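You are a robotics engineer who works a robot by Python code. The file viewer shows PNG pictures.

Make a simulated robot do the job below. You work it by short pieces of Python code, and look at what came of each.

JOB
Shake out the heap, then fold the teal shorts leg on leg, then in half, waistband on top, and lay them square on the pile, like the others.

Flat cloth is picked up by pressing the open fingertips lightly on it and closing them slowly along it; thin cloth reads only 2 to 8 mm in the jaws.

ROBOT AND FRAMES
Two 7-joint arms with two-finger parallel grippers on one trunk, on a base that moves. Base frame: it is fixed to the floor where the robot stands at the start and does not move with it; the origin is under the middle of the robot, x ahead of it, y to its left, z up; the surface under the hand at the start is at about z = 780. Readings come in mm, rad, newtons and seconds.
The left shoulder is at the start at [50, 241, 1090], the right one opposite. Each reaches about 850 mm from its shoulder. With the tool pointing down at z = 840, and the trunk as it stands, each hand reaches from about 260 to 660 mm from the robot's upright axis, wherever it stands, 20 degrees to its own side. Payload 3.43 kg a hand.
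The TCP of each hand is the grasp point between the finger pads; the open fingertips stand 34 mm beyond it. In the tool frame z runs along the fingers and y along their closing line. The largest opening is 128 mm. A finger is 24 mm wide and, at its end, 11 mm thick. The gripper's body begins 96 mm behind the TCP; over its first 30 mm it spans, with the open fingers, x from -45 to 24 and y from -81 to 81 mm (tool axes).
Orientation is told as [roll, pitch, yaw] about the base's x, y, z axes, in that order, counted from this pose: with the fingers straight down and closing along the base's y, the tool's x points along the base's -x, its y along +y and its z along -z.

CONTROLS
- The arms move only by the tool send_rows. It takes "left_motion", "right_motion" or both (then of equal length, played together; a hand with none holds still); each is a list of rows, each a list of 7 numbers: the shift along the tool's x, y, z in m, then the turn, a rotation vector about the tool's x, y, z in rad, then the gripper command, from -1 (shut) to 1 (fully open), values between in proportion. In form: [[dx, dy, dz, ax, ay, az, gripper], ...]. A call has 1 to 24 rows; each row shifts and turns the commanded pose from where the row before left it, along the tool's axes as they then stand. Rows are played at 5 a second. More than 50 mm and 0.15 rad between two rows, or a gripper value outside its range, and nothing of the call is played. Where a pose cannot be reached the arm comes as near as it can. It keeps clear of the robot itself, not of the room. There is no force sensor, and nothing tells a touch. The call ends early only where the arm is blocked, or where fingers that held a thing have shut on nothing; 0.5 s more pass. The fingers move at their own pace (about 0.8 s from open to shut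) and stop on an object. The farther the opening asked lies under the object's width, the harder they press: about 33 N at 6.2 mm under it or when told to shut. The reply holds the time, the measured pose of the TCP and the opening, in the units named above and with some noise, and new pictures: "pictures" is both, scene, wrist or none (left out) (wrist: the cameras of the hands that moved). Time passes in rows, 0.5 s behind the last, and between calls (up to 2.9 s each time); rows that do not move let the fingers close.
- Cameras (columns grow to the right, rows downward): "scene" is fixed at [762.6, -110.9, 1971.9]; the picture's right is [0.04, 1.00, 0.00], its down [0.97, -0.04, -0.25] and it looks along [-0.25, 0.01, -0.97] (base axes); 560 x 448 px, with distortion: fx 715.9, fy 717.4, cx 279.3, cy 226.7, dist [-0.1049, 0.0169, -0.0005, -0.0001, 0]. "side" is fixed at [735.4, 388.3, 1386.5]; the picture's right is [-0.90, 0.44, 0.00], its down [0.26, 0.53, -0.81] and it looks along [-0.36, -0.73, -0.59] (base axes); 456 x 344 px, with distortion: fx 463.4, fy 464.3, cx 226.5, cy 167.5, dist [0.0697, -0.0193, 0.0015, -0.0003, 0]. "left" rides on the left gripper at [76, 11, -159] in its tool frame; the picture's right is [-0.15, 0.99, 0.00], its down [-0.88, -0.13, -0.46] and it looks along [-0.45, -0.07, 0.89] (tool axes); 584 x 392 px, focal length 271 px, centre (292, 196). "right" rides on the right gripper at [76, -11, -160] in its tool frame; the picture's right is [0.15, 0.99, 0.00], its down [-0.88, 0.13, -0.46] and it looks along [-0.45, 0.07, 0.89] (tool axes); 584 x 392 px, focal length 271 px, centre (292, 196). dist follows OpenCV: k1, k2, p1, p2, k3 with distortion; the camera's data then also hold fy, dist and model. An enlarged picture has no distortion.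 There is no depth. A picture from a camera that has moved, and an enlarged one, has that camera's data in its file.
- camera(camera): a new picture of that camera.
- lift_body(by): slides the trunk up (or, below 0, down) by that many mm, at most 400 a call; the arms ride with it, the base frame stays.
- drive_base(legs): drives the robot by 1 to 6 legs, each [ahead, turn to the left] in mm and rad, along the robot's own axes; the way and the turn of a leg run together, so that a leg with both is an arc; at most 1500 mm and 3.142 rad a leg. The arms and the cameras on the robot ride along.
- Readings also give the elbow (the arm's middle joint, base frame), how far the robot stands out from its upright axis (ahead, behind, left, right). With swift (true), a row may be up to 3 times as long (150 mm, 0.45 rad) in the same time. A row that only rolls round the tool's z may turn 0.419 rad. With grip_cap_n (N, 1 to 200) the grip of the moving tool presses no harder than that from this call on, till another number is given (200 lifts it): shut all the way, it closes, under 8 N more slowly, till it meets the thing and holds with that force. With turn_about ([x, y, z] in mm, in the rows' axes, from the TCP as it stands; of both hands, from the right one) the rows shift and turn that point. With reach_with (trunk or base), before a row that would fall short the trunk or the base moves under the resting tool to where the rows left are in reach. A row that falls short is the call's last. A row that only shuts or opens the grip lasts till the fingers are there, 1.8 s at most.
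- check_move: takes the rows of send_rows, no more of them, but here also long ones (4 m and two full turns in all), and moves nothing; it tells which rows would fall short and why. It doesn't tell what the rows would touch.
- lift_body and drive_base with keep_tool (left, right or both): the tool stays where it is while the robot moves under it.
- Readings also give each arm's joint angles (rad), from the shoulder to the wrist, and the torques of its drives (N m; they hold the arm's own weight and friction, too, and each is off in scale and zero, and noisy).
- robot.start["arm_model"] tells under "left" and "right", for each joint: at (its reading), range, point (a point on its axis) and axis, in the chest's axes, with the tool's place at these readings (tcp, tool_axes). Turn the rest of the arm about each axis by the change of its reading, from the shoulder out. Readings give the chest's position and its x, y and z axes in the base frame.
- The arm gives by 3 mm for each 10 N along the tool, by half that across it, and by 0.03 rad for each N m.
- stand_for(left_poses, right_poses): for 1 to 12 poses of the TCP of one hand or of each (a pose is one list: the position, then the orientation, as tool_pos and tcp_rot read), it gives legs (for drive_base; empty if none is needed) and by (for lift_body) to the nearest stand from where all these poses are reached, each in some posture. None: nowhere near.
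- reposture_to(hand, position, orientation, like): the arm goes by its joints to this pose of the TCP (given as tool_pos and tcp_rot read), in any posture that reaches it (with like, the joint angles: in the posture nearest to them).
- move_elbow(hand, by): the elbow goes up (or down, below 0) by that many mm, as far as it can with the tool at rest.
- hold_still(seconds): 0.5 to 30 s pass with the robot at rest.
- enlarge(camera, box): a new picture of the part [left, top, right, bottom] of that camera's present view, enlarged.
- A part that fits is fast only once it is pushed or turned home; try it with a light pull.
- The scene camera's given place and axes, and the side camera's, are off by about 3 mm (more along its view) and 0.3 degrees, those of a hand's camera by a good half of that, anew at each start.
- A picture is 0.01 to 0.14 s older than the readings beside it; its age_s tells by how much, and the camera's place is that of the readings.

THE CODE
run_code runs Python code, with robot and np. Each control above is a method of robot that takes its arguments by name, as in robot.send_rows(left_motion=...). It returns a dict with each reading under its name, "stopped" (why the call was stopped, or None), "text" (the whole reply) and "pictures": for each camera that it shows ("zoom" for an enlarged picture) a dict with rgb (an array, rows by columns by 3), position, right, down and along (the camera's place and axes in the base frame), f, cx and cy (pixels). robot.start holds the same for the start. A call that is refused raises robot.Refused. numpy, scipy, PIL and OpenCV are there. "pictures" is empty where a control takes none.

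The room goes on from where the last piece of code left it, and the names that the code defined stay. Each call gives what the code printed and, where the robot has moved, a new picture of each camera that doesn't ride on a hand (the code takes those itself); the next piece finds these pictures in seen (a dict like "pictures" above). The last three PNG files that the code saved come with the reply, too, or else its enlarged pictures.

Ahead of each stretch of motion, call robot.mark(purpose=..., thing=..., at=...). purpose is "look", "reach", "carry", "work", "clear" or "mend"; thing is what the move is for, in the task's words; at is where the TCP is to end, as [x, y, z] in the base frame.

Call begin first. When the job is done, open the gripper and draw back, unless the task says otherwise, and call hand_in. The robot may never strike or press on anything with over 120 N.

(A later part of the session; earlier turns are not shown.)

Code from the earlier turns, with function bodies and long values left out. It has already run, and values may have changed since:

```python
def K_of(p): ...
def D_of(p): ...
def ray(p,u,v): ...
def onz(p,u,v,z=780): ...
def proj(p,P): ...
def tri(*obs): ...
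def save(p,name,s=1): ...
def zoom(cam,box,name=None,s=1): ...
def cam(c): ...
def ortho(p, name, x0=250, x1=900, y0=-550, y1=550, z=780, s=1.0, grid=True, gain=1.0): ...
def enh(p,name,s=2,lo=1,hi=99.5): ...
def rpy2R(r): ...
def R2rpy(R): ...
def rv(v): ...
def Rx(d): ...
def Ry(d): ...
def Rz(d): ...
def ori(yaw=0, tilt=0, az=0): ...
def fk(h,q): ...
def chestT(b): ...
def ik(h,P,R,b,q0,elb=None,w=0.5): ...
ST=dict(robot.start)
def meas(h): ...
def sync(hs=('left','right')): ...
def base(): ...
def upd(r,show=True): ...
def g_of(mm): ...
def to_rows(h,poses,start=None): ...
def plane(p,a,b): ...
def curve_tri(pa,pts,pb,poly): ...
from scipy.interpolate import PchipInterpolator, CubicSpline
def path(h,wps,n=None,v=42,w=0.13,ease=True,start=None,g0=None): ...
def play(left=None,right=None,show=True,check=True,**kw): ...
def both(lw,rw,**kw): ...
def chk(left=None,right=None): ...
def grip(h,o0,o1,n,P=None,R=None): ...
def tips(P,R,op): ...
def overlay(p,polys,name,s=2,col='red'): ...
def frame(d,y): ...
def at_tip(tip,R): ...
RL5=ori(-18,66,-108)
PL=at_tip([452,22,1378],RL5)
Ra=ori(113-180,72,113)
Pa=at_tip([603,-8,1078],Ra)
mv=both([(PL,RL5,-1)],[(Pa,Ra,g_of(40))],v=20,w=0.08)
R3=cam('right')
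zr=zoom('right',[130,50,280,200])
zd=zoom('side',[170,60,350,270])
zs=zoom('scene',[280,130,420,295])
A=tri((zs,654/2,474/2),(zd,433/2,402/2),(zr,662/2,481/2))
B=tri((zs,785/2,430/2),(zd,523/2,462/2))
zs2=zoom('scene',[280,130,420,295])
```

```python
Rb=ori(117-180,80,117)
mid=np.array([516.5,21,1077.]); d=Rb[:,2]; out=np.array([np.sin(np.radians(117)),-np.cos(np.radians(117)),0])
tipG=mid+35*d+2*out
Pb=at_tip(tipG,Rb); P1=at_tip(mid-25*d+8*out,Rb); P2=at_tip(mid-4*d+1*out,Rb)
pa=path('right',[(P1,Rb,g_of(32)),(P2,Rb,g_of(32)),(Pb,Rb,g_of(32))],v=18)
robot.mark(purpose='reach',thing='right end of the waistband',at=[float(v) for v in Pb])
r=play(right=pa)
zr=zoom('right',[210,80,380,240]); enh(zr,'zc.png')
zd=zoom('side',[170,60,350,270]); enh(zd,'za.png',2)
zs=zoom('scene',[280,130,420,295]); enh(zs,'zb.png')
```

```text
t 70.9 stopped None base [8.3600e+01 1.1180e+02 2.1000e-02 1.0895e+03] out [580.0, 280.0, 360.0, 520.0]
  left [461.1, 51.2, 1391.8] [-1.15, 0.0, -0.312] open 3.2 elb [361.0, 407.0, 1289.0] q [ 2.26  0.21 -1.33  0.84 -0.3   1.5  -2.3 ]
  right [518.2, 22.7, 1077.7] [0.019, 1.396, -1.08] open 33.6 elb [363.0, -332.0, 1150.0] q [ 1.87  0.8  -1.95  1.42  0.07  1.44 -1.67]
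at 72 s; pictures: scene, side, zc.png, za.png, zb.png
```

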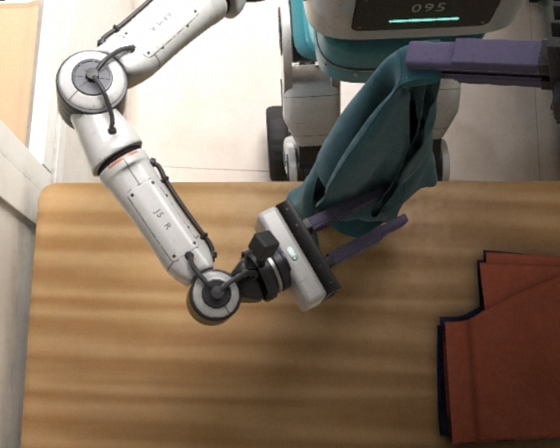

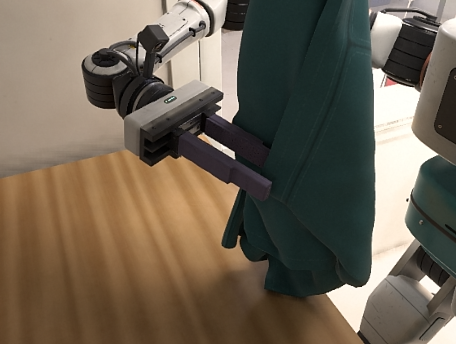

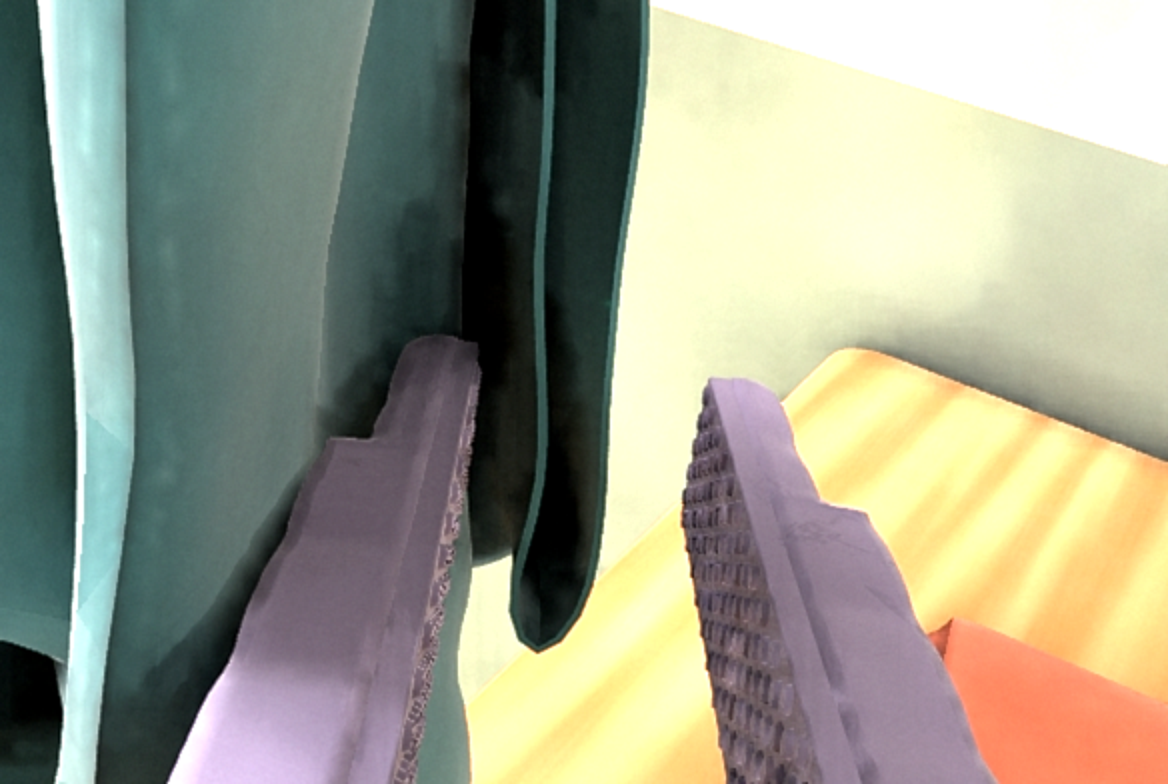

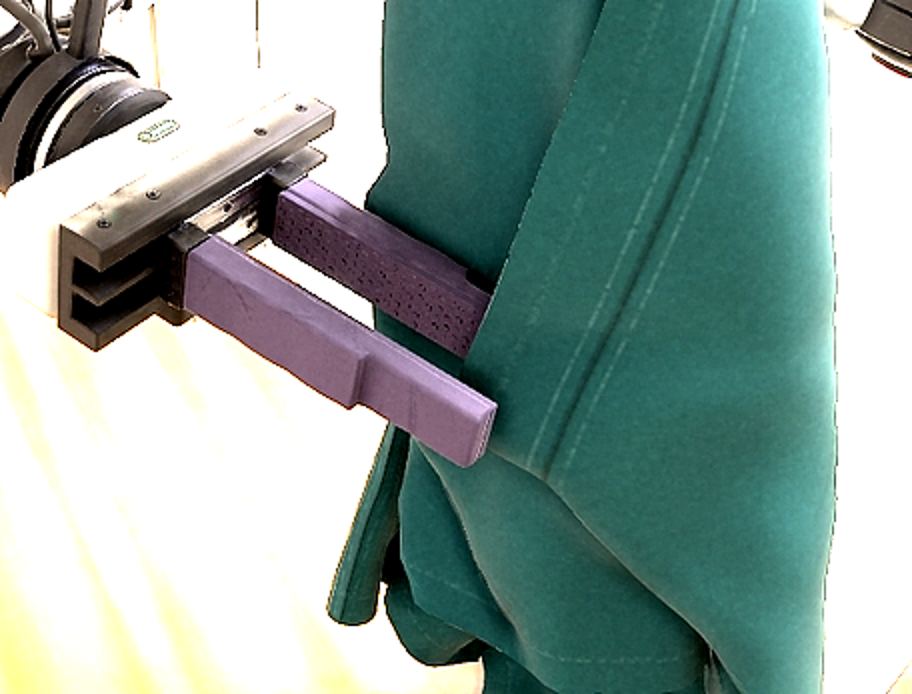

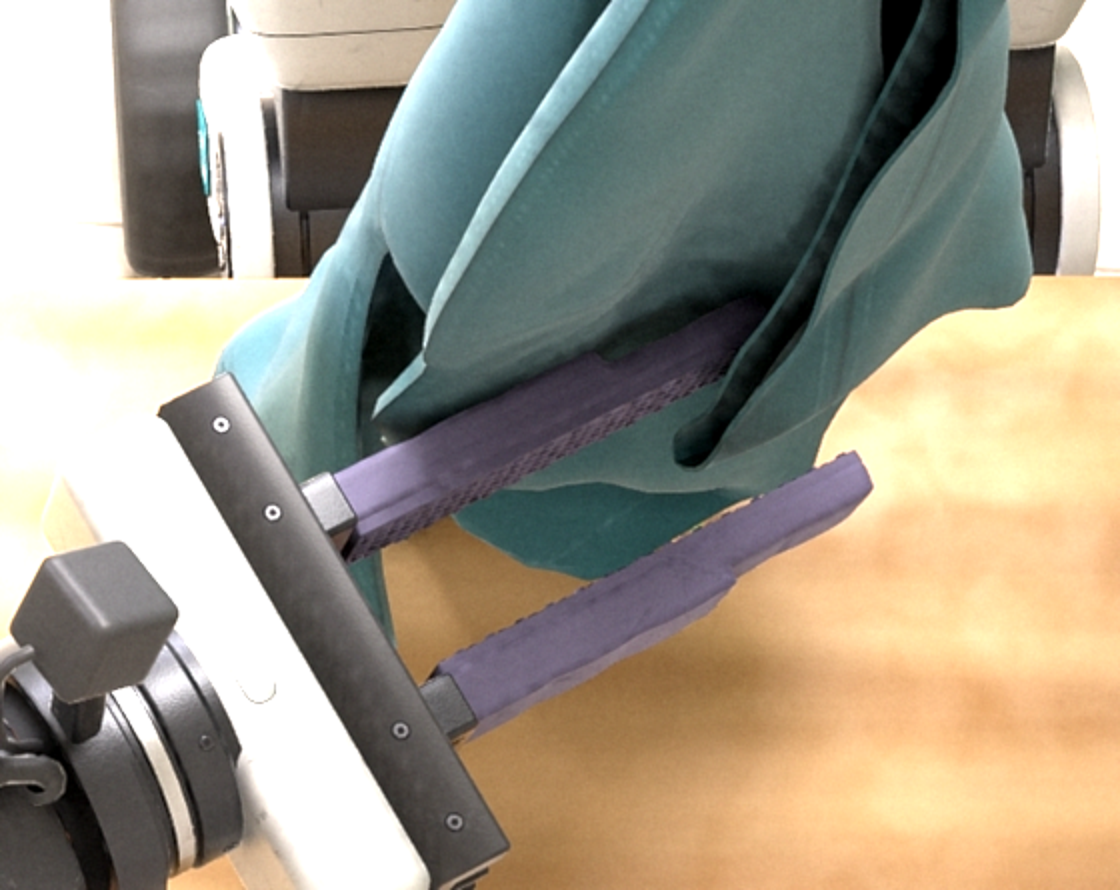

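```python
b=base(); b[3]=1228
q=np.array(ST['left_joint angles']); q=np.array([2.5,0.2,-1.6,1.0,-0.6,1.4,-2.3])
for psi,t,az,tp in[(-18,50,-90,[465,22,1390]),(30,35,-70,[485,22,1402]),(90,30,-60,[500,22,1405]),(150,30,-60,[510,25,1405]),(210,30,-60,[520,25,1405]),(260,32,-58,[530,28,1402]),(290,36,-55,[540,30,1395]),(300,38,-55,[545,30,1390])]:
    R=ori(psi,t,az); q,e,el,wr=ik('left',at_tip(tp,R),R,b,q); print(psi,np.round(q,2),round(e,1),np.round(el))
Rw=ori(70-180,78,70); Pw=np.array([510,-190,1110.])
print(ik('right',Pw,Rw,b,np.array(ST['right_joint angles'])))
```

```text
-18 [ 2.34  0.42 -1.55  1.41 -0.52  1.19 -2.33] 0.0 [ 335.  466. 1432.]
30 [ 2.62  0.19 -1.79  1.16 -0.5   1.36 -1.57] 0.0 [ 285.  395. 1493.]
90 [ 2.74  0.03 -2.02  1.   -0.34  1.43 -0.65] 0.0 [ 259.  348. 1510.]
150 [ 2.81 -0.03 -2.23  0.97 -0.12  1.42  0.26] 0.0 [ 243.  330. 1516.]
210 [ 2.85 -0.12 -2.44  0.92  0.09  1.44  1.2 ] 0.0 [ 232.  306. 1517.]
260 [ 2.89 -0.13 -2.54  0.98  0.19  1.37  1.99] 0.0 [ 221.  303. 1520.]
290 [ 2.94 -0.09 -2.53  1.12  0.19  1.21  2.48] 0.0 [ 208.  317. 1526.]
300 [ 2.94 -0.05 -2.51  1.19  0.16  1.14  2.66] 0.0 [ 208.  328. 1527.]
(array([ 1.77706324,  1.65871103, -1.98082202,  1.80390233, -0.19380793,
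        1.02236518, -1.67286704]), np.float64(0.001907292096737001), array([ 138.05142986, -438.73036949, 1218.33340859]), array([ 431.04614395, -406.93272545, 1159.015815  ]))
at 72 s; pictures: none, as the robot has not moved
```

```python
Rw=ori(78-180,78,78); Pw=np.array([550,-175,1105.])
robot.mark(purpose='mend',thing='waistband: back out to undo its twist',at=[float(v) for v in Pw])
pa=path('right',[(Pb-65*Rb[:,2]+3*out,Rb,g_of(34)),(Pw,Rw,g_of(36))],v=35)
r=play(right=pa)
r=upd(robot.lift_body(by=135,keep_tool='both'))
def spin(keys,n):
    K=np.array([[k[0],k[1],k[2],*k[3]] for k in keys],float)
    wt=np.ones(n); wt[0]=wt[-1]=0.35; wt[1]=wt[-2]=0.7
    ps=K[0,0]+np.cumsum(wt)/wt.sum()*(K[-1,0]-K[0,0])
    o=K[:,0].argsort(); f=PchipInterpolator(K[o,0],K[o,1:])
    outp=[]
    for p in ps:
        v=f(p); R=ori(p,v[0],v[1]); outp.append((at_tip(v[2:],R),R,-1))
    return outp
sp=spin([(-18,66,-108,[452,22,1378]),(30,42,-80,[475,22,1400]),(90,31,-62,[495,22,1408]),(210,30,-60,[520,25,1408]),(260,32,-58,[530,28,1405]),(305,38,-55,[545,30,1395])],44)
rows=np.array(to_rows('left',sp)); print(np.linalg.norm(rows[:,3:6],axis=1).round(2))
chk(left=sp[1::2])
```

```text
t 74.1 stopped None base [8.3600e+01 1.1180e+02 2.1000e-02 1.0904e+03] out [500.0, 280.0, 360.0, 600.0]
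  left [461.4, 51.3, 1391.7] [-1.15, 0.002, -0.311] open 3.2 elb [361.0, 408.0, 1289.0] q [ 2.26  0.22 -1.33  0.85 -0.3   1.49 -2.3 ]
  right [550.9, -175.2, 1106.0] [-0.019, 1.361, -1.798] open 36.4 elb [206.0, -428.0, 1116.0] q [ 2.08  1.42 -1.94  1.56 -0.19  1.24 -1.36]
t 76.7 stopped None base [8.3600e+01 1.1180e+02 2.1000e-02 1.2237e+03] out [500.0, 280.0, 430.0, 600.0]
  left [461.7, 51.1, 1390.8] [-1.15, 0.0, -0.311] open 3.2 elb [377.0, 483.0, 1359.0] q [ 2.05  0.47 -1.41  1.42 -0.35  1.16 -2.4 ]
  right [550.5, -175.2, 1104.4] [-0.024, 1.361, -1.801] open 36.4 elb [215.0, -427.0, 1235.0] q [ 1.88  1.4  -2.16  1.56 -0.05  1.17 -1.78]
[0.05 0.1  0.14 0.14 0.14 0.14 0.13 0.13 0.13 0.13 0.13 0.13 0.13 0.13
 0.13 0.13 0.13 0.13 0.13 0.13 0.13 0.13 0.13 0.13 0.13 0.13 0.13 0.13
 0.13 0.13 0.13 0.13 0.13 0.13 0.13 0.13 0.13 0.13 0.13 0.13 0.13 0.13
 0.09 0.05]
every row is in reach
at 77 s; pictures: scene, side
```

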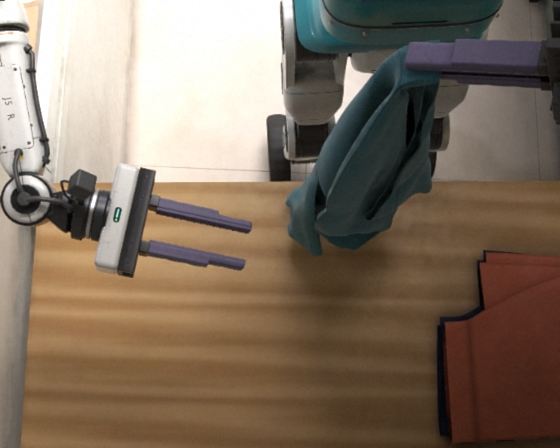

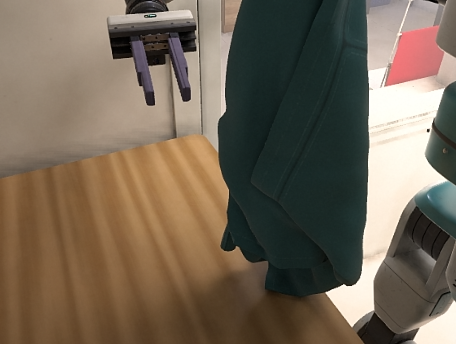

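```python
sp=spin([(-18,66,-108,[452,22,1378]),(30,42,-80,[475,22,1403]),(90,31,-62,[495,22,1412]),(210,30,-60,[520,25,1412]),(260,32,-58,[530,28,1410]),(305,38,-55,[545,30,1402])],24)
robot.mark(purpose='mend',thing='waistband: turn the shorts to undo the twist',at=[float(v) for v in sp[-1][0]])
r=play(left=sp,swift=True)
R3=cam('right'); save(R3,'r.png',2)
```

```text
t 82.4 stopped None base [8.3600e+01 1.1180e+02 2.1000e-02 1.2253e+03] out [500.0, 280.0, 320.0, 600.0]
  left [532.0, 46.8, 1429.3] [0.002, -0.667, -0.958] open 3.2 elb [242.0, 361.0, 1514.0] q [ 2.8   0.06 -2.21  1.12 -0.21  1.19  2.96]
  right [550.9, -175.5, 1105.4] [-0.021, 1.361, -1.798] open 36.4 elb [215.0, -427.0, 1236.0] q [ 1.88  1.4  -2.16  1.56 -0.05  1.17 -1.78]
at 83 s; pictures: scene, side, r.png
```

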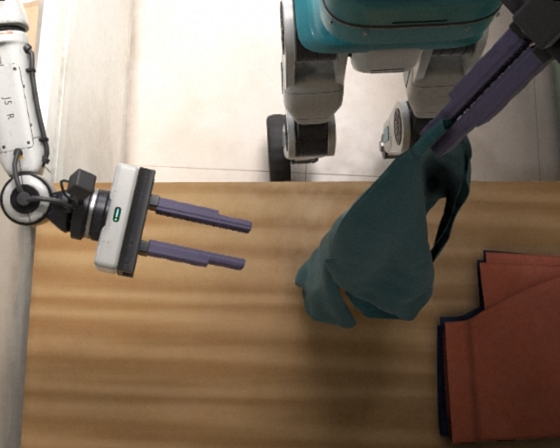

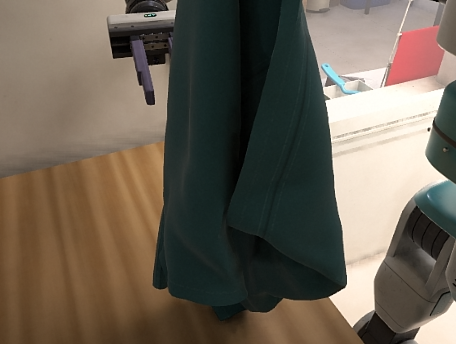

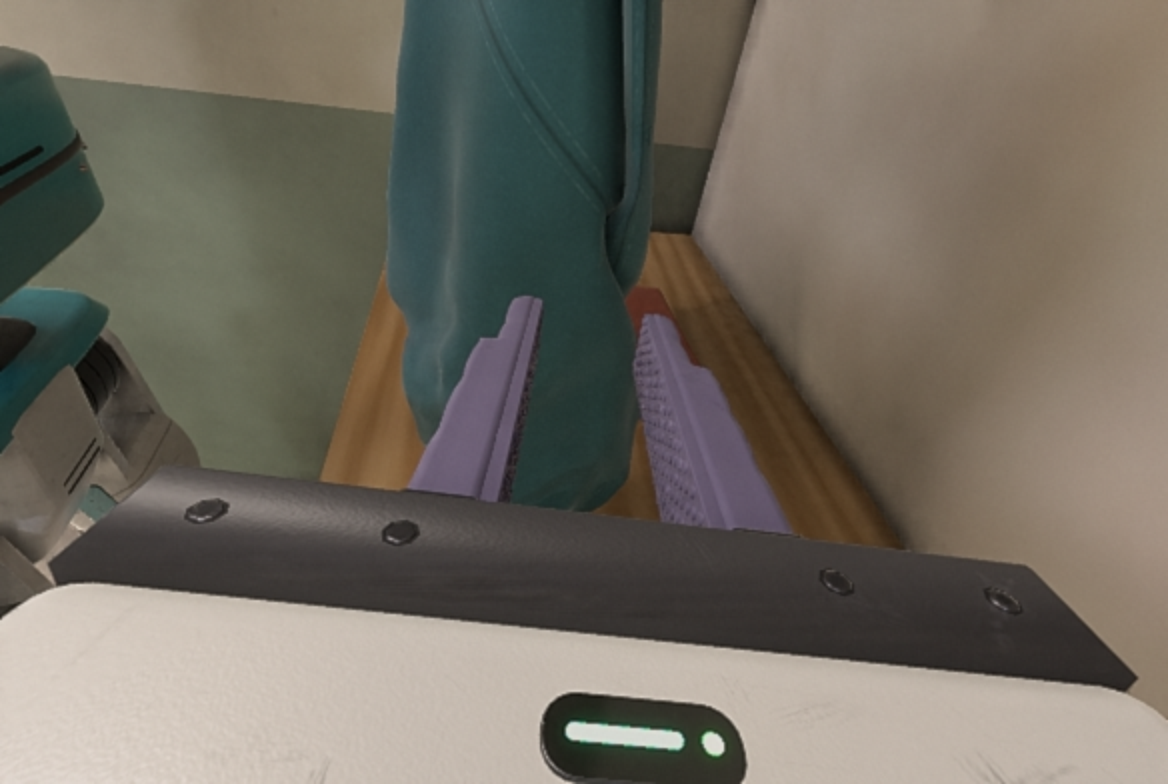

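```python
sp=spin([(305,38,-55,[545,30,1402]),(260,33,-58,[535,28,1405]),(222,32,-60,[525,28,1400])],13)
robot.mark(purpose='reach',thing='right end of the waistband',at=[570,-40,1075])
r=play(left=sp)
R3=cam('right'); save(R3,'r.png',2)
```

```text
t 85.9 stopped None base [8.360e+01 1.118e+02 2.100e-02 1.225e+03] out [500.0, 280.0, 310.0, 600.0]
  left [515.3, 43.6, 1429.0] [0.548, -0.11, -2.436] open 3.2 elb [281.0, 359.0, 1495.0] q [ 2.65  0.06 -1.93  0.98 -0.46  1.42  1.66]
  right [550.7, -175.4, 1105.5] [-0.019, 1.361, -1.798] open 36.4 elb [215.0, -427.0, 1236.0] q [ 1.88  1.4  -2.16  1.56 -0.05  1.17 -1.78]
at 86 s; pictures: scene, side, r.png
```

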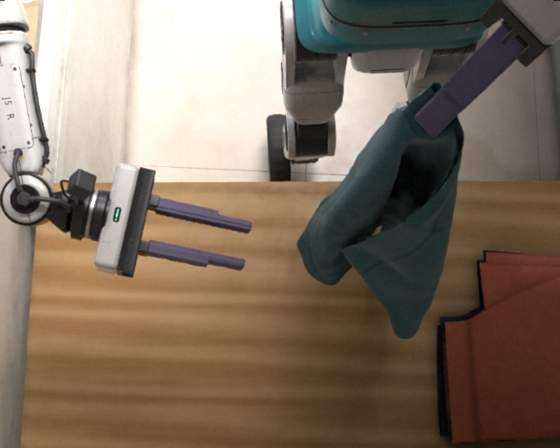

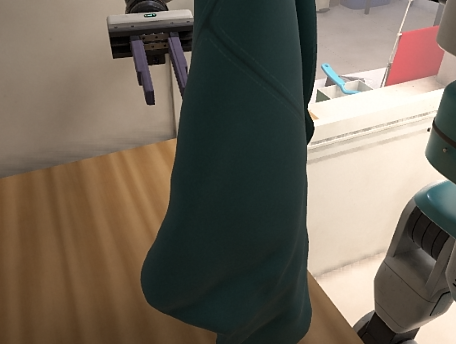

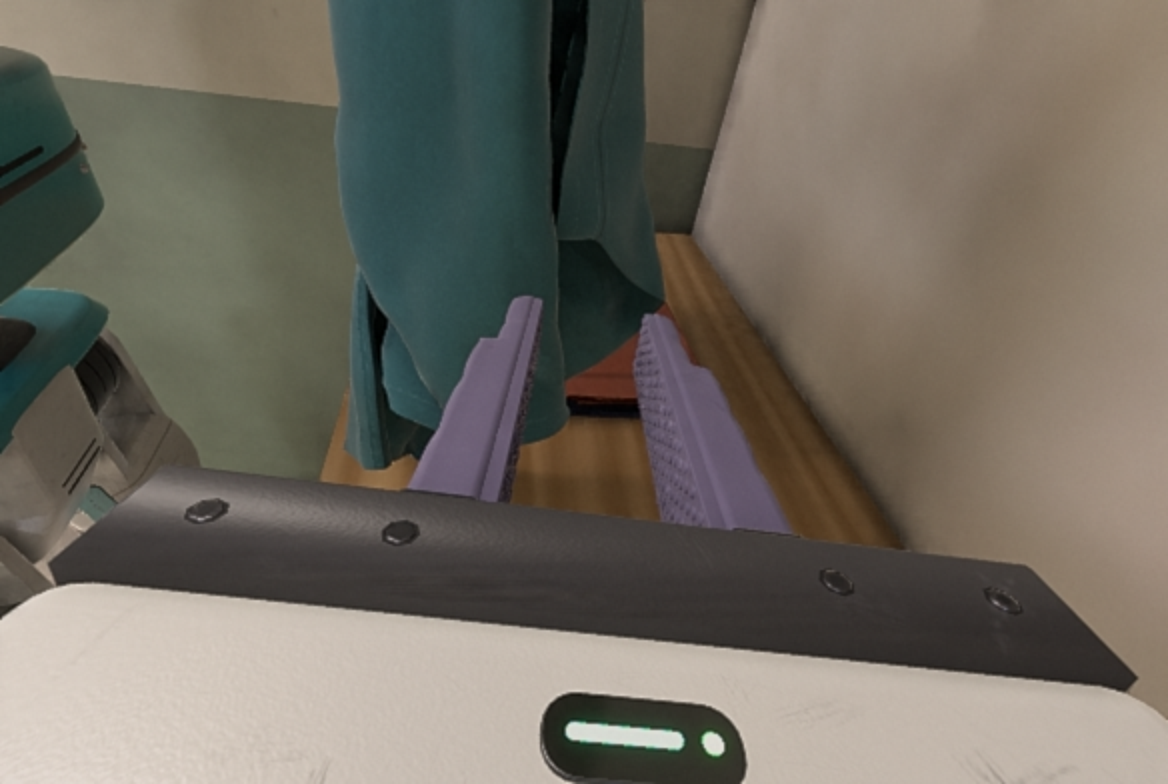

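```python
zr=zoom('right',[220,20,370,170]); enh(zr,'zc.png')
zs=zoom('scene',[300,170,450,330]); enh(zs,'zb.png')
```

```text
at 89 s; pictures: zc.png, zb.png
```

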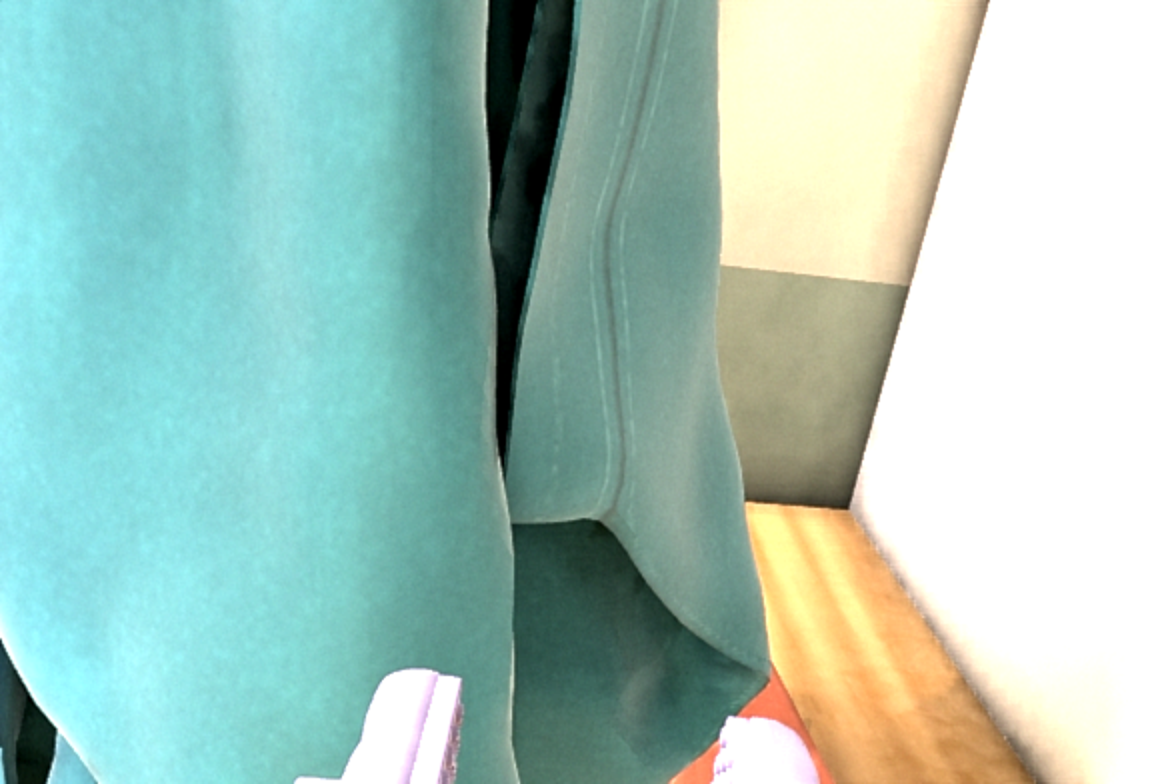

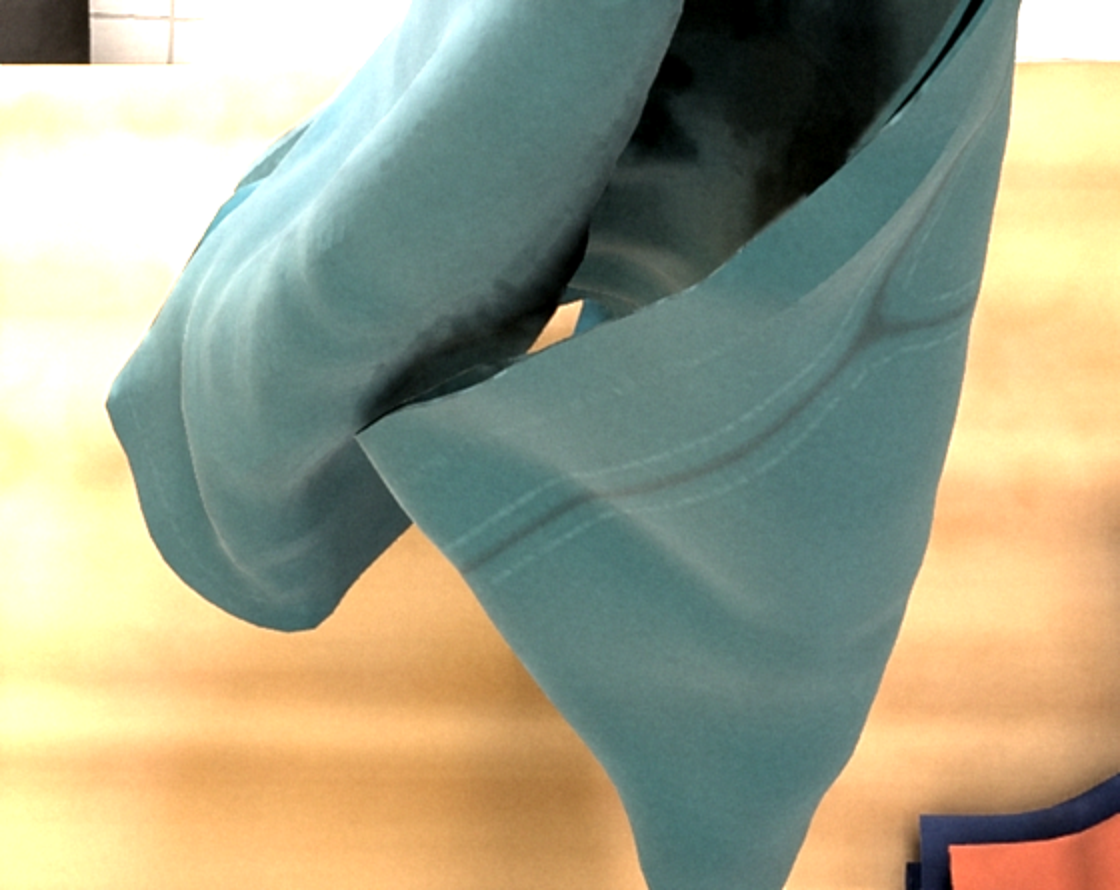

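```python
A=tri((zs,357/2,434/2),(zr,508/2,523/2)); print('top',A)
B=tri((zs,465/2,572/2),(zr,606/2,518/2)); print('seam',B)
print('edge')
E=curve_tri(zs,np.array([(400,408),(470,388),(560,342),(690,285)])/2,zr,np.array([(508,523),(506,470),(520,340),(545,220),(565,110),(580,0)])/2)
print('seam line')
E2=curve_tri(zs,np.array([(530,530),(600,495),(720,462)])/2,zr,np.array([(606,518),(620,470),(617,350),(606,240),(630,140),(660,0)])/2)
S=cam('scene');R3=cam('right')
print('hip',tri((S,405,338),(R3,664/2,303/2)))
# N fold silhouette as seen by the right camera, at several heights
for v in (300,450,523,600,700):
    u={300:496,450:500,523:511,600:514,700:512}[v]
    o,dd=ray(zr,u/2,v/2); print(v,[np.round(o+dd*(y-o[1])/dd[1]) for y in(-40,-20,0)])
for z in (950,1000,1050): print(z,[np.round(onz(zs,u/2,v/2,z)) for u,v in((330,615),(230,560),(185,400),(410,525))])
```

```text
top (array([ 566.62990382,  -26.49239996, 1086.16216685]), [np.float64(0.5712126530855675), np.float64(0.5712126530856727)])
seam (array([ 596.34441096,   -2.38575924, 1077.3990906 ]), [np.float64(1.2754690637167339), np.float64(1.2754690637166937)])
edge
[ 567.  -19. 1114.] 0.01
[ 572.   -8. 1152.] 0.0
[ 572.    7. 1179.] 3.29
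[ 570.   33. 1179.] 11.44
seam line
[ 595.    8. 1109.] 0.08
[ 592.   21. 1130.] 0.0
[ 597.   38. 1177.] 1.93
hip (array([676.35877983,  63.42534834, 996.51039054]), [np.float64(1.4861494292204978), np.float64(1.4861494292203257)])
300 [array([ 557.,  -40., 1135.]), array([ 561.,  -20., 1129.]), array([ 564.,    0., 1124.])]
450 [array([ 561.,  -40., 1107.]), array([ 565.,  -20., 1099.]), array([ 569.,    0., 1091.])]
523 [array([ 565.,  -40., 1092.]), array([ 569.,  -20., 1083.]), array([ 573.,    0., 1074.])]
600 [array([ 568.,  -40., 1075.]), array([ 572.,  -20., 1065.]), array([ 576.,    0., 1054.])]
700 [array([ 570.,  -40., 1050.]), array([ 575.,  -20., 1038.]), array([ 579.,    0., 1026.])]
950 [array([584., -23., 950.]), array([568., -49., 950.]), array([525., -58., 950.]), array([561.,  -1., 950.])]
1000 [array([ 593.,  -28., 1000.]), array([ 578.,  -52., 1000.]), array([ 536.,  -61., 1000.]), array([ 571.,   -6., 1000.])]
1050 [array([ 601.,  -32., 1050.]), array([ 587.,  -55., 1050.]), array([ 548.,  -63., 1050.]), array([ 581.,  -12., 1050.])]
at 89 s; pictures: none, as the robot has not moved
```

```python
RL6=ori(253,40,-104); PL=at_tip([475,25,1398],RL6)
Ra=ori(103-180,80,103); Pa=at_tip([590,-75,1105],Ra)
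print(ik('left',PL,RL6,base(),np.array(ST['left_joint angles'])))
mv=both([(PL,RL6,-1)],[(Pa,Ra,g_of(36))],v=25,w=0.09)
robot.mark(purpose='reach',thing='right end of the waistband',at=[545,30,1100])
r=play(**mv)
R3=cam('right'); save(R3,'r.png',2)
```

```text
(array([ 2.50424724,  0.11310863, -1.92146531,  0.90092914, -0.11706955,
        1.57538974,  2.18758301]), np.float64(0.0006527726834934855), array([ 318.21420125,  374.26309197, 1470.11291324]), array([ 517.0482739 ,  193.35665944, 1604.85237173]))
t 91.4 stopped None base [8.360e+01 1.118e+02 2.100e-02 1.225e+03] out [610.0, 280.0, 330.0, 530.0]
  left [480.1, 45.4, 1423.8] [0.038, -0.695, -1.878] open 3.2 elb [320.0, 374.0, 1468.0] q [ 2.49  0.1  -1.9   0.89 -0.14  1.58  2.2 ]
  right [598.4, -108.5, 1111.5] [-0.019, 1.395, -1.363] open 36.4 elb [362.0, -342.0, 1236.0] q [ 1.66  0.85 -2.05  0.98  0.08  1.65 -1.89]
at 92 s; pictures: scene, side, r.png
```

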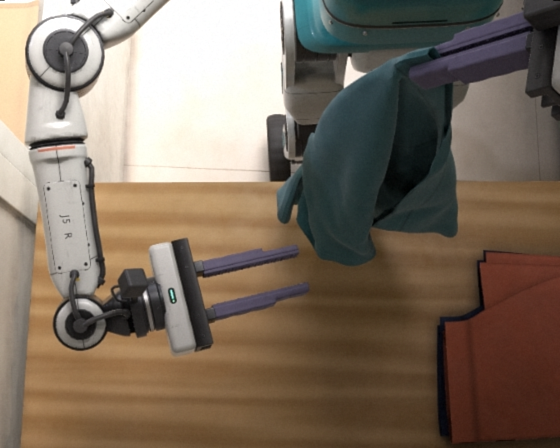

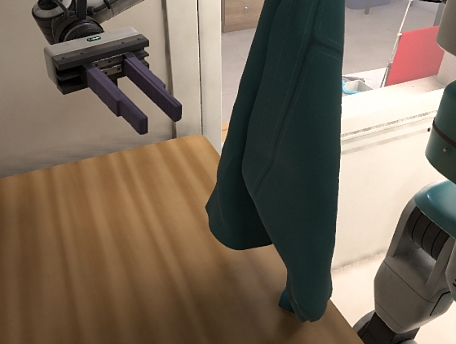

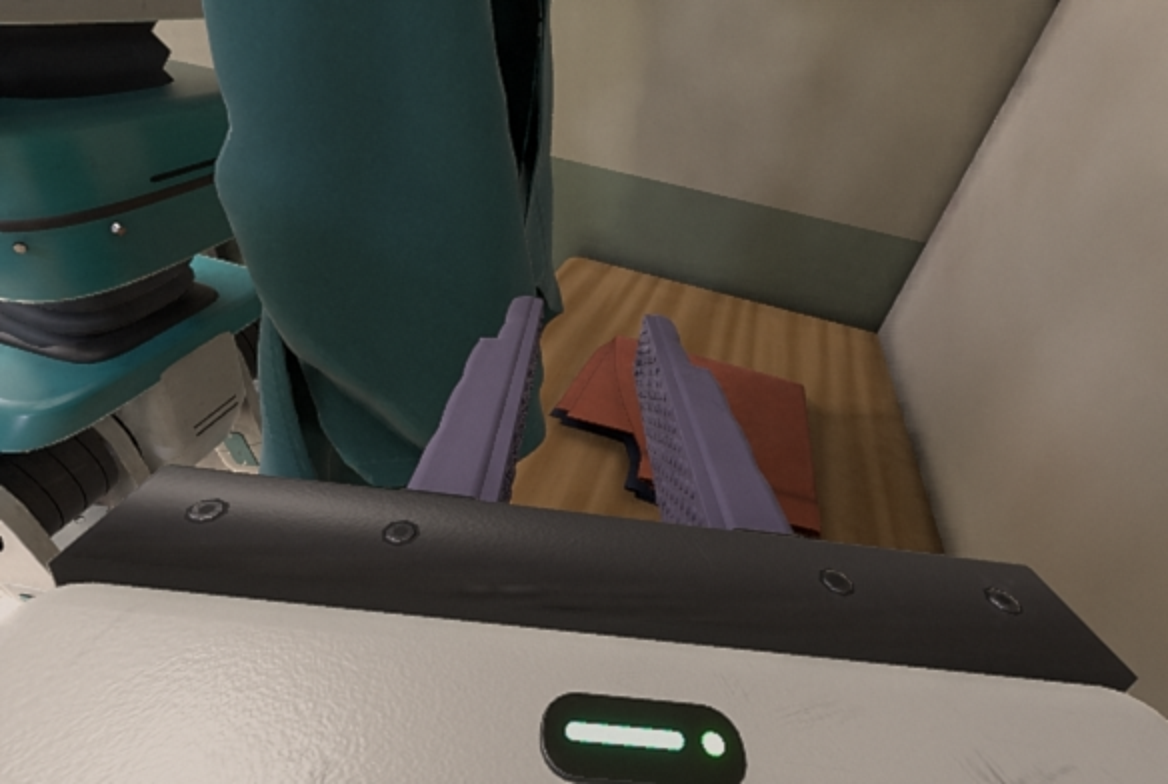

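```python
zr=zoom('right',[200,20,350,170]); enh(zr,'zc.png')
zs=zoom('scene',[330,140,460,270]); enh(zs,'zb.png')
zd=zoom('side',[190,70,340,250]); enh(zd,'za.png',2)
```

```text
at 96 s; pictures: zc.png, zb.png, za.png
```

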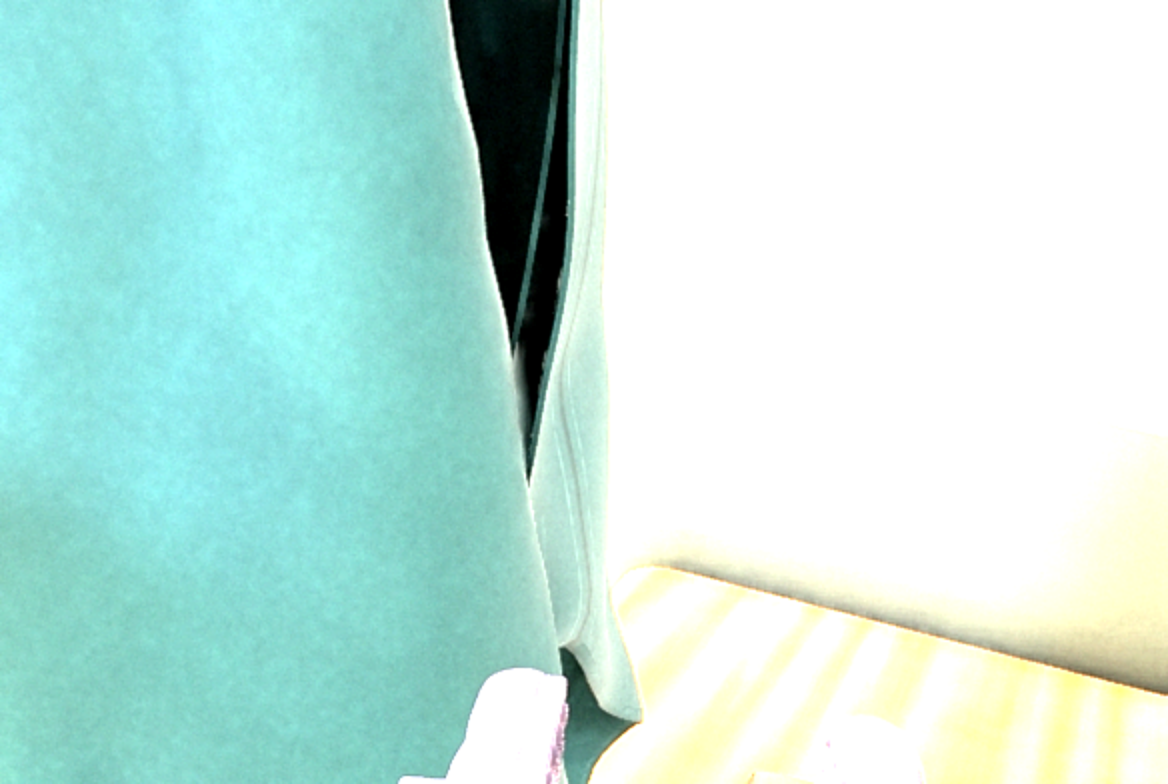

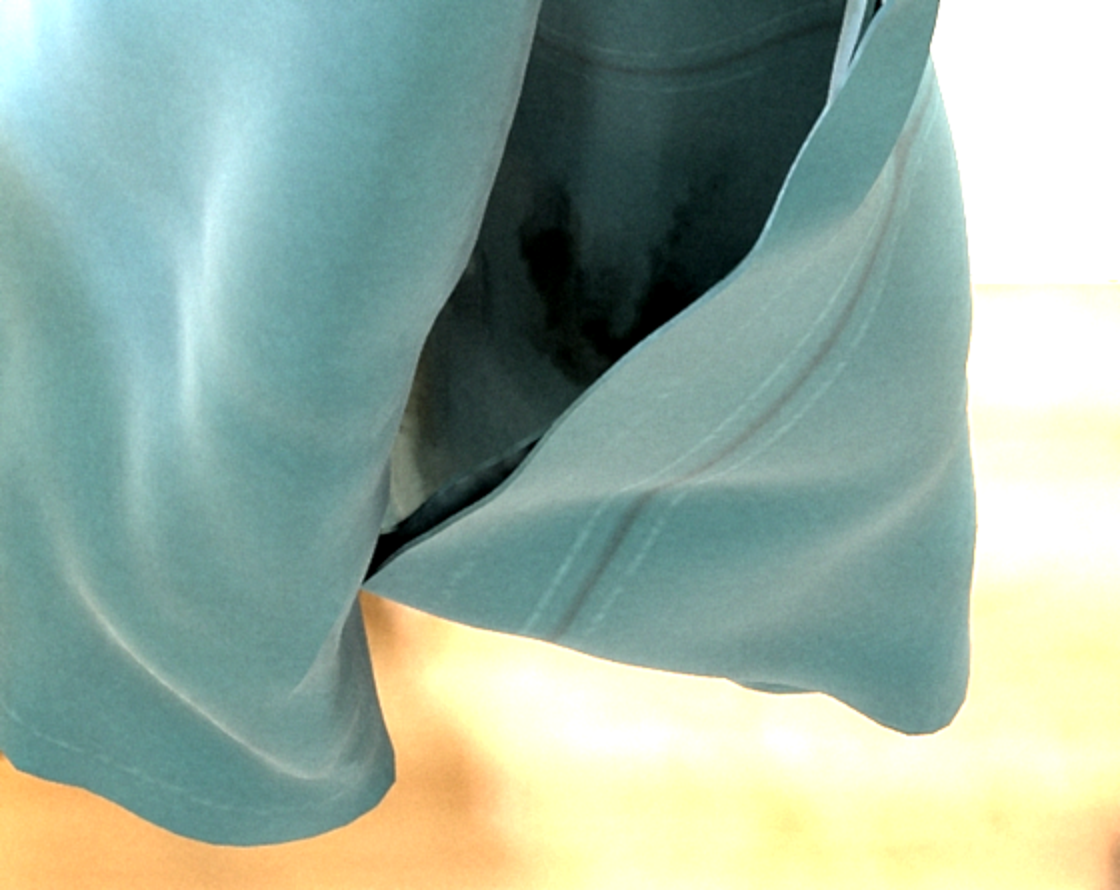

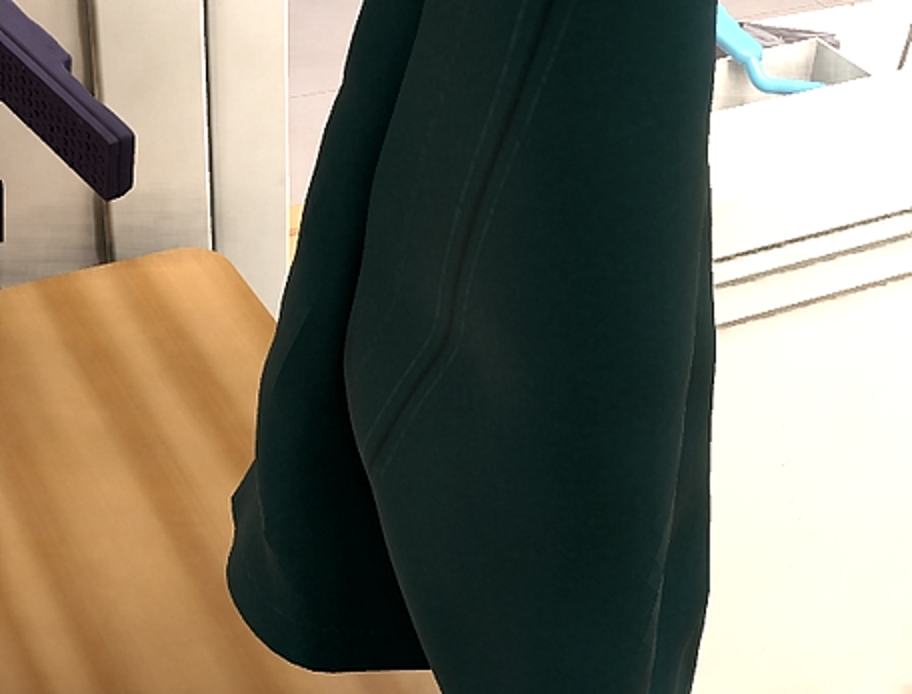

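```python
B=tri((zs,560/2,640/2),(zd,372/2,468/2),(zr,578/2,645/2)); print('seam',B)
print('edge (scene+right)')
E=curve_tri(zr,np.array([(530,480),(545,380),(565,270),(572,150),(575,10)])/2,zs,np.array([(362,585),(410,542),(490,497),(550,430),(640,342),(750,255),(790,170),(830,100)])/2)
print('inner edge')
E1=curve_tri(zr,np.array([(515,345),(540,200),(562,20)])/2,zs,np.array([(385,535),(450,485),(540,432),(640,342),(750,255),(790,170),(830,100)])/2)
print('seam line')
E2=curve_tri(zs,np.array([(600,570),(650,492),(740,440),(830,340)])/2,zd,np.array([(372,468),(415,390),(448,335),(462,240),(490,160),(540,0)])/2)
for z in(1075,1085): print(z,onz(zs,362/2,585/2,z))
for u,v in ((555,640),(530,480),(512,350),(487,240),(470,130),(448,0)):
    o,dd=ray(zr,u/2,v/2); print(v,[np.round(o+dd*(y-o[1])/dd[1]) for y in(-20,0,20)])
```

```text
seam (array([ 544.5125524 ,   45.73090953, 1065.14761856]), [np.float64(5.101210389463702), np.float64(4.176767205771834), np.float64(4.414018184111257)])
edge (scene+right)
[ 538.   15. 1109.] 0.03
[ 537.   22. 1127.] 0.02
[ 537.   27. 1146.] 0.01
[ 536.   31. 1166.] 0.03
[ 532.   37. 1187.] 0.07
inner edge
[ 528.   27. 1131.] 0.0
[ 529.   35. 1156.] 0.02
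[ 529.   40. 1185.] 0.07
seam line
[ 540.   54. 1097.] 0.01
[ 532.   59. 1122.] 0.01
[ 534.   68. 1160.] 0.02
[ 528.   76. 1199.] 0.14
1075 [ 534.97731359   12.45066715 1075.        ]
1085 [ 537.51519614   11.07536704 1085.        ]
640 [array([ 556.,  -20., 1094.]), array([ 550.,    0., 1084.]), array([ 545.,   20., 1073.])]
480 [array([ 548.,  -20., 1123.]), array([ 542.,    0., 1115.]), array([ 536.,   20., 1107.])]
350 [array([ 544.,  -20., 1144.]), array([ 537.,    0., 1138.]), array([ 530.,   20., 1132.])]
240 [array([ 538.,  -20., 1160.]), array([ 531.,    0., 1155.]), array([ 524.,   20., 1150.])]
130 [array([ 534.,  -20., 1175.]), array([ 527.,    0., 1171.]), array([ 520.,   20., 1168.])]
0 [array([ 530.,  -20., 1191.]), array([ 522.,    0., 1189.]), array([ 514.,   20., 1187.])]
at 96 s; pictures: none, as the robot has not moved
```

```python
Rb=ori(105-180,76,105); d=Rb[:,2]; out=np.array([np.sin(np.radians(105)),-np.cos(np.radians(105)),0])
c0=np.array([540.5,35,1172.])
pa=path('right',[(at_tip(c0-55*d+12*out,Rb),Rb,g_of(36)),(at_tip(c0-12*d+1*out,Rb),Rb,g_of(36)),(at_tip(c0+30*d,Rb),Rb,g_of(36))],v=22)
r=play(right=pa)
zr=zoom('right',[200,80,390,270]); enh(zr,'zc.png')
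zs=zoom('scene',[330,140,460,270]); enh(zs,'zb.png')
zd=zoom('side',[190,70,340,250]); enh(zd,'za.png',2)
```

```text
t 99.0 stopped None base [8.3600e+01 1.1180e+02 2.1000e-02 1.2258e+03] out [560.0, 280.0, 330.0, 540.0]
  left [479.9, 46.2, 1424.1] [0.04, -0.693, -1.88] open 3.2 elb [320.0, 375.0, 1469.0] q [ 2.49  0.11 -1.9   0.89 -0.14  1.58  2.2 ]
  right [541.9, 31.4, 1173.5] [-0.014, 1.325, -1.325] open 36.4 elb [350.0, -344.0, 1291.0] q [ 1.92  0.85 -2.07  1.53  0.06  1.18 -1.7 ]
at 100 s; pictures: scene, side, zc.png, zb.png, za.png
```

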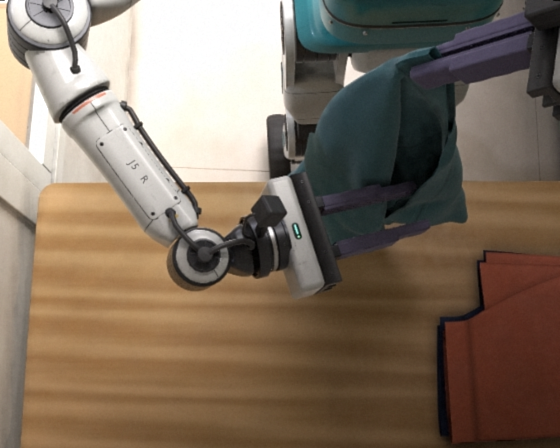

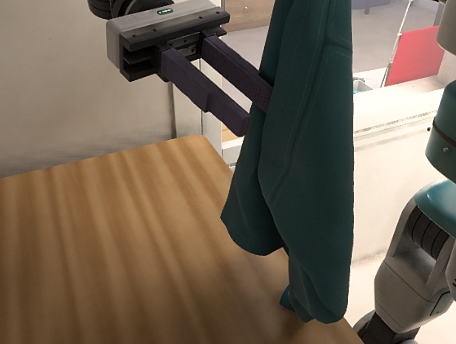

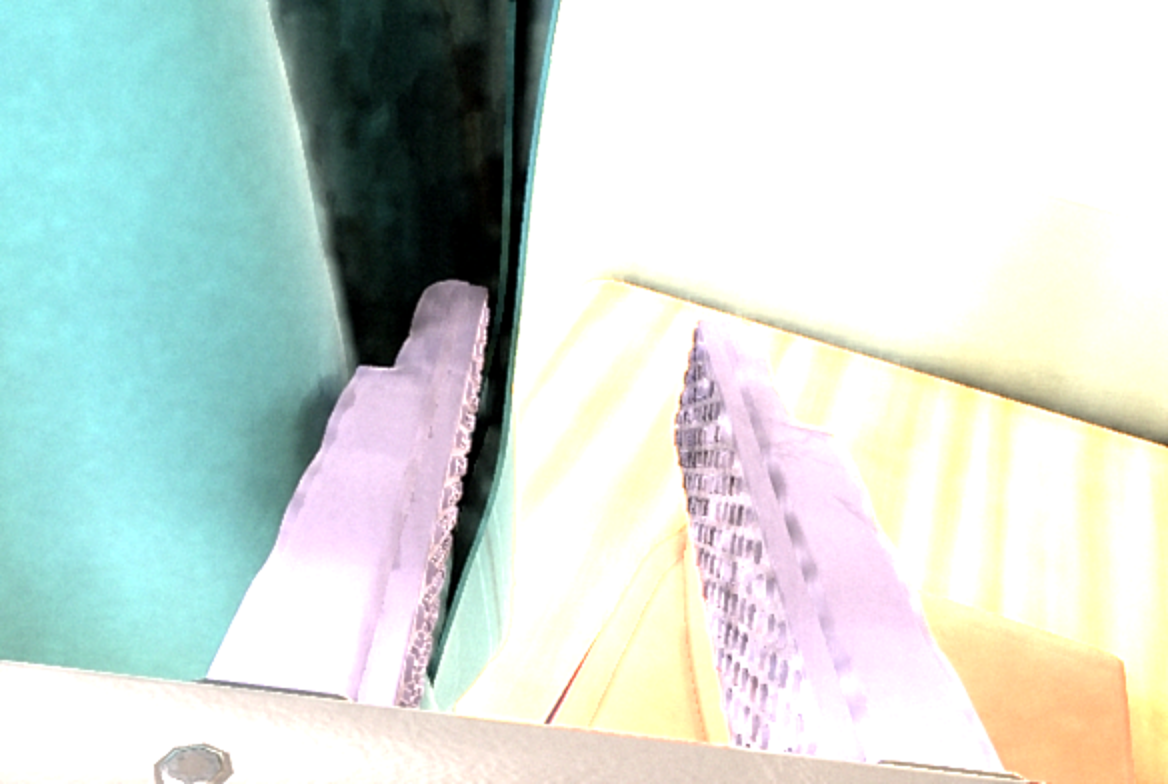

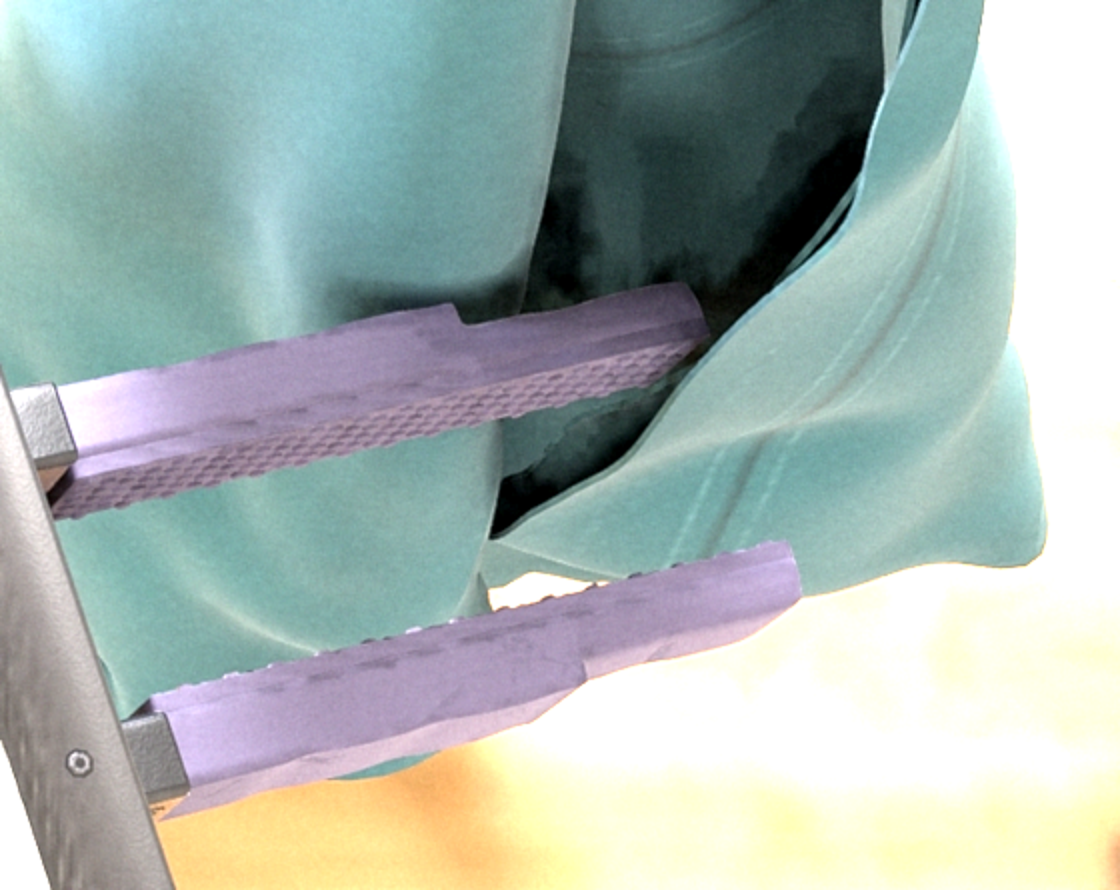

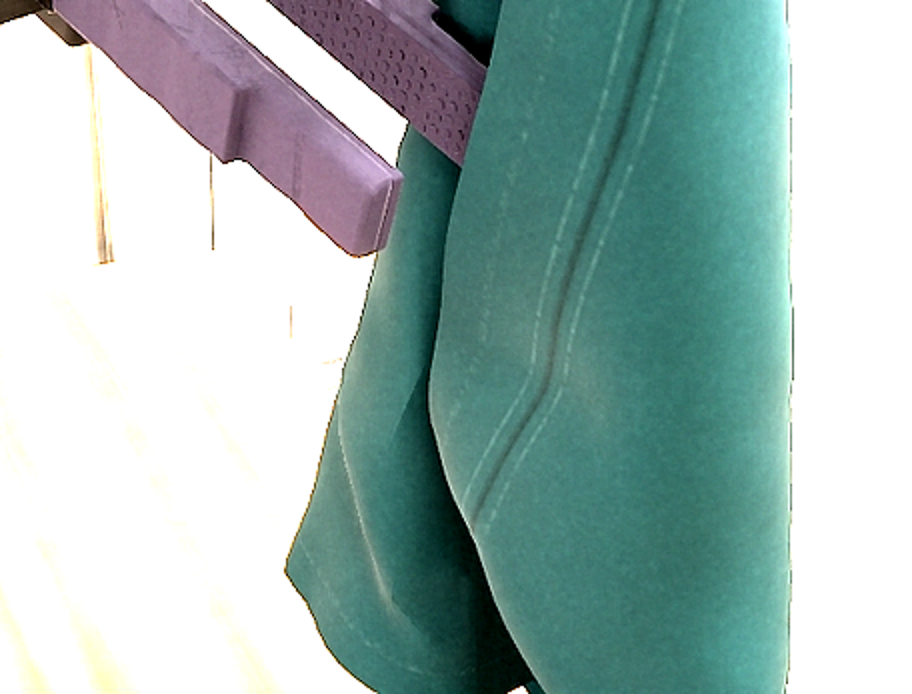

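```python
zr=zoom('right',[200,80,390,270]); enh(zr,'zc.png')
zs=zoom('scene',[330,140,460,270]); enh(zs,'zb.png')
zd=zoom('side',[190,70,340,250]); enh(zd,'za.png',2)
```

```text
at 103 s; pictures: zc.png, zb.png, za.png
```

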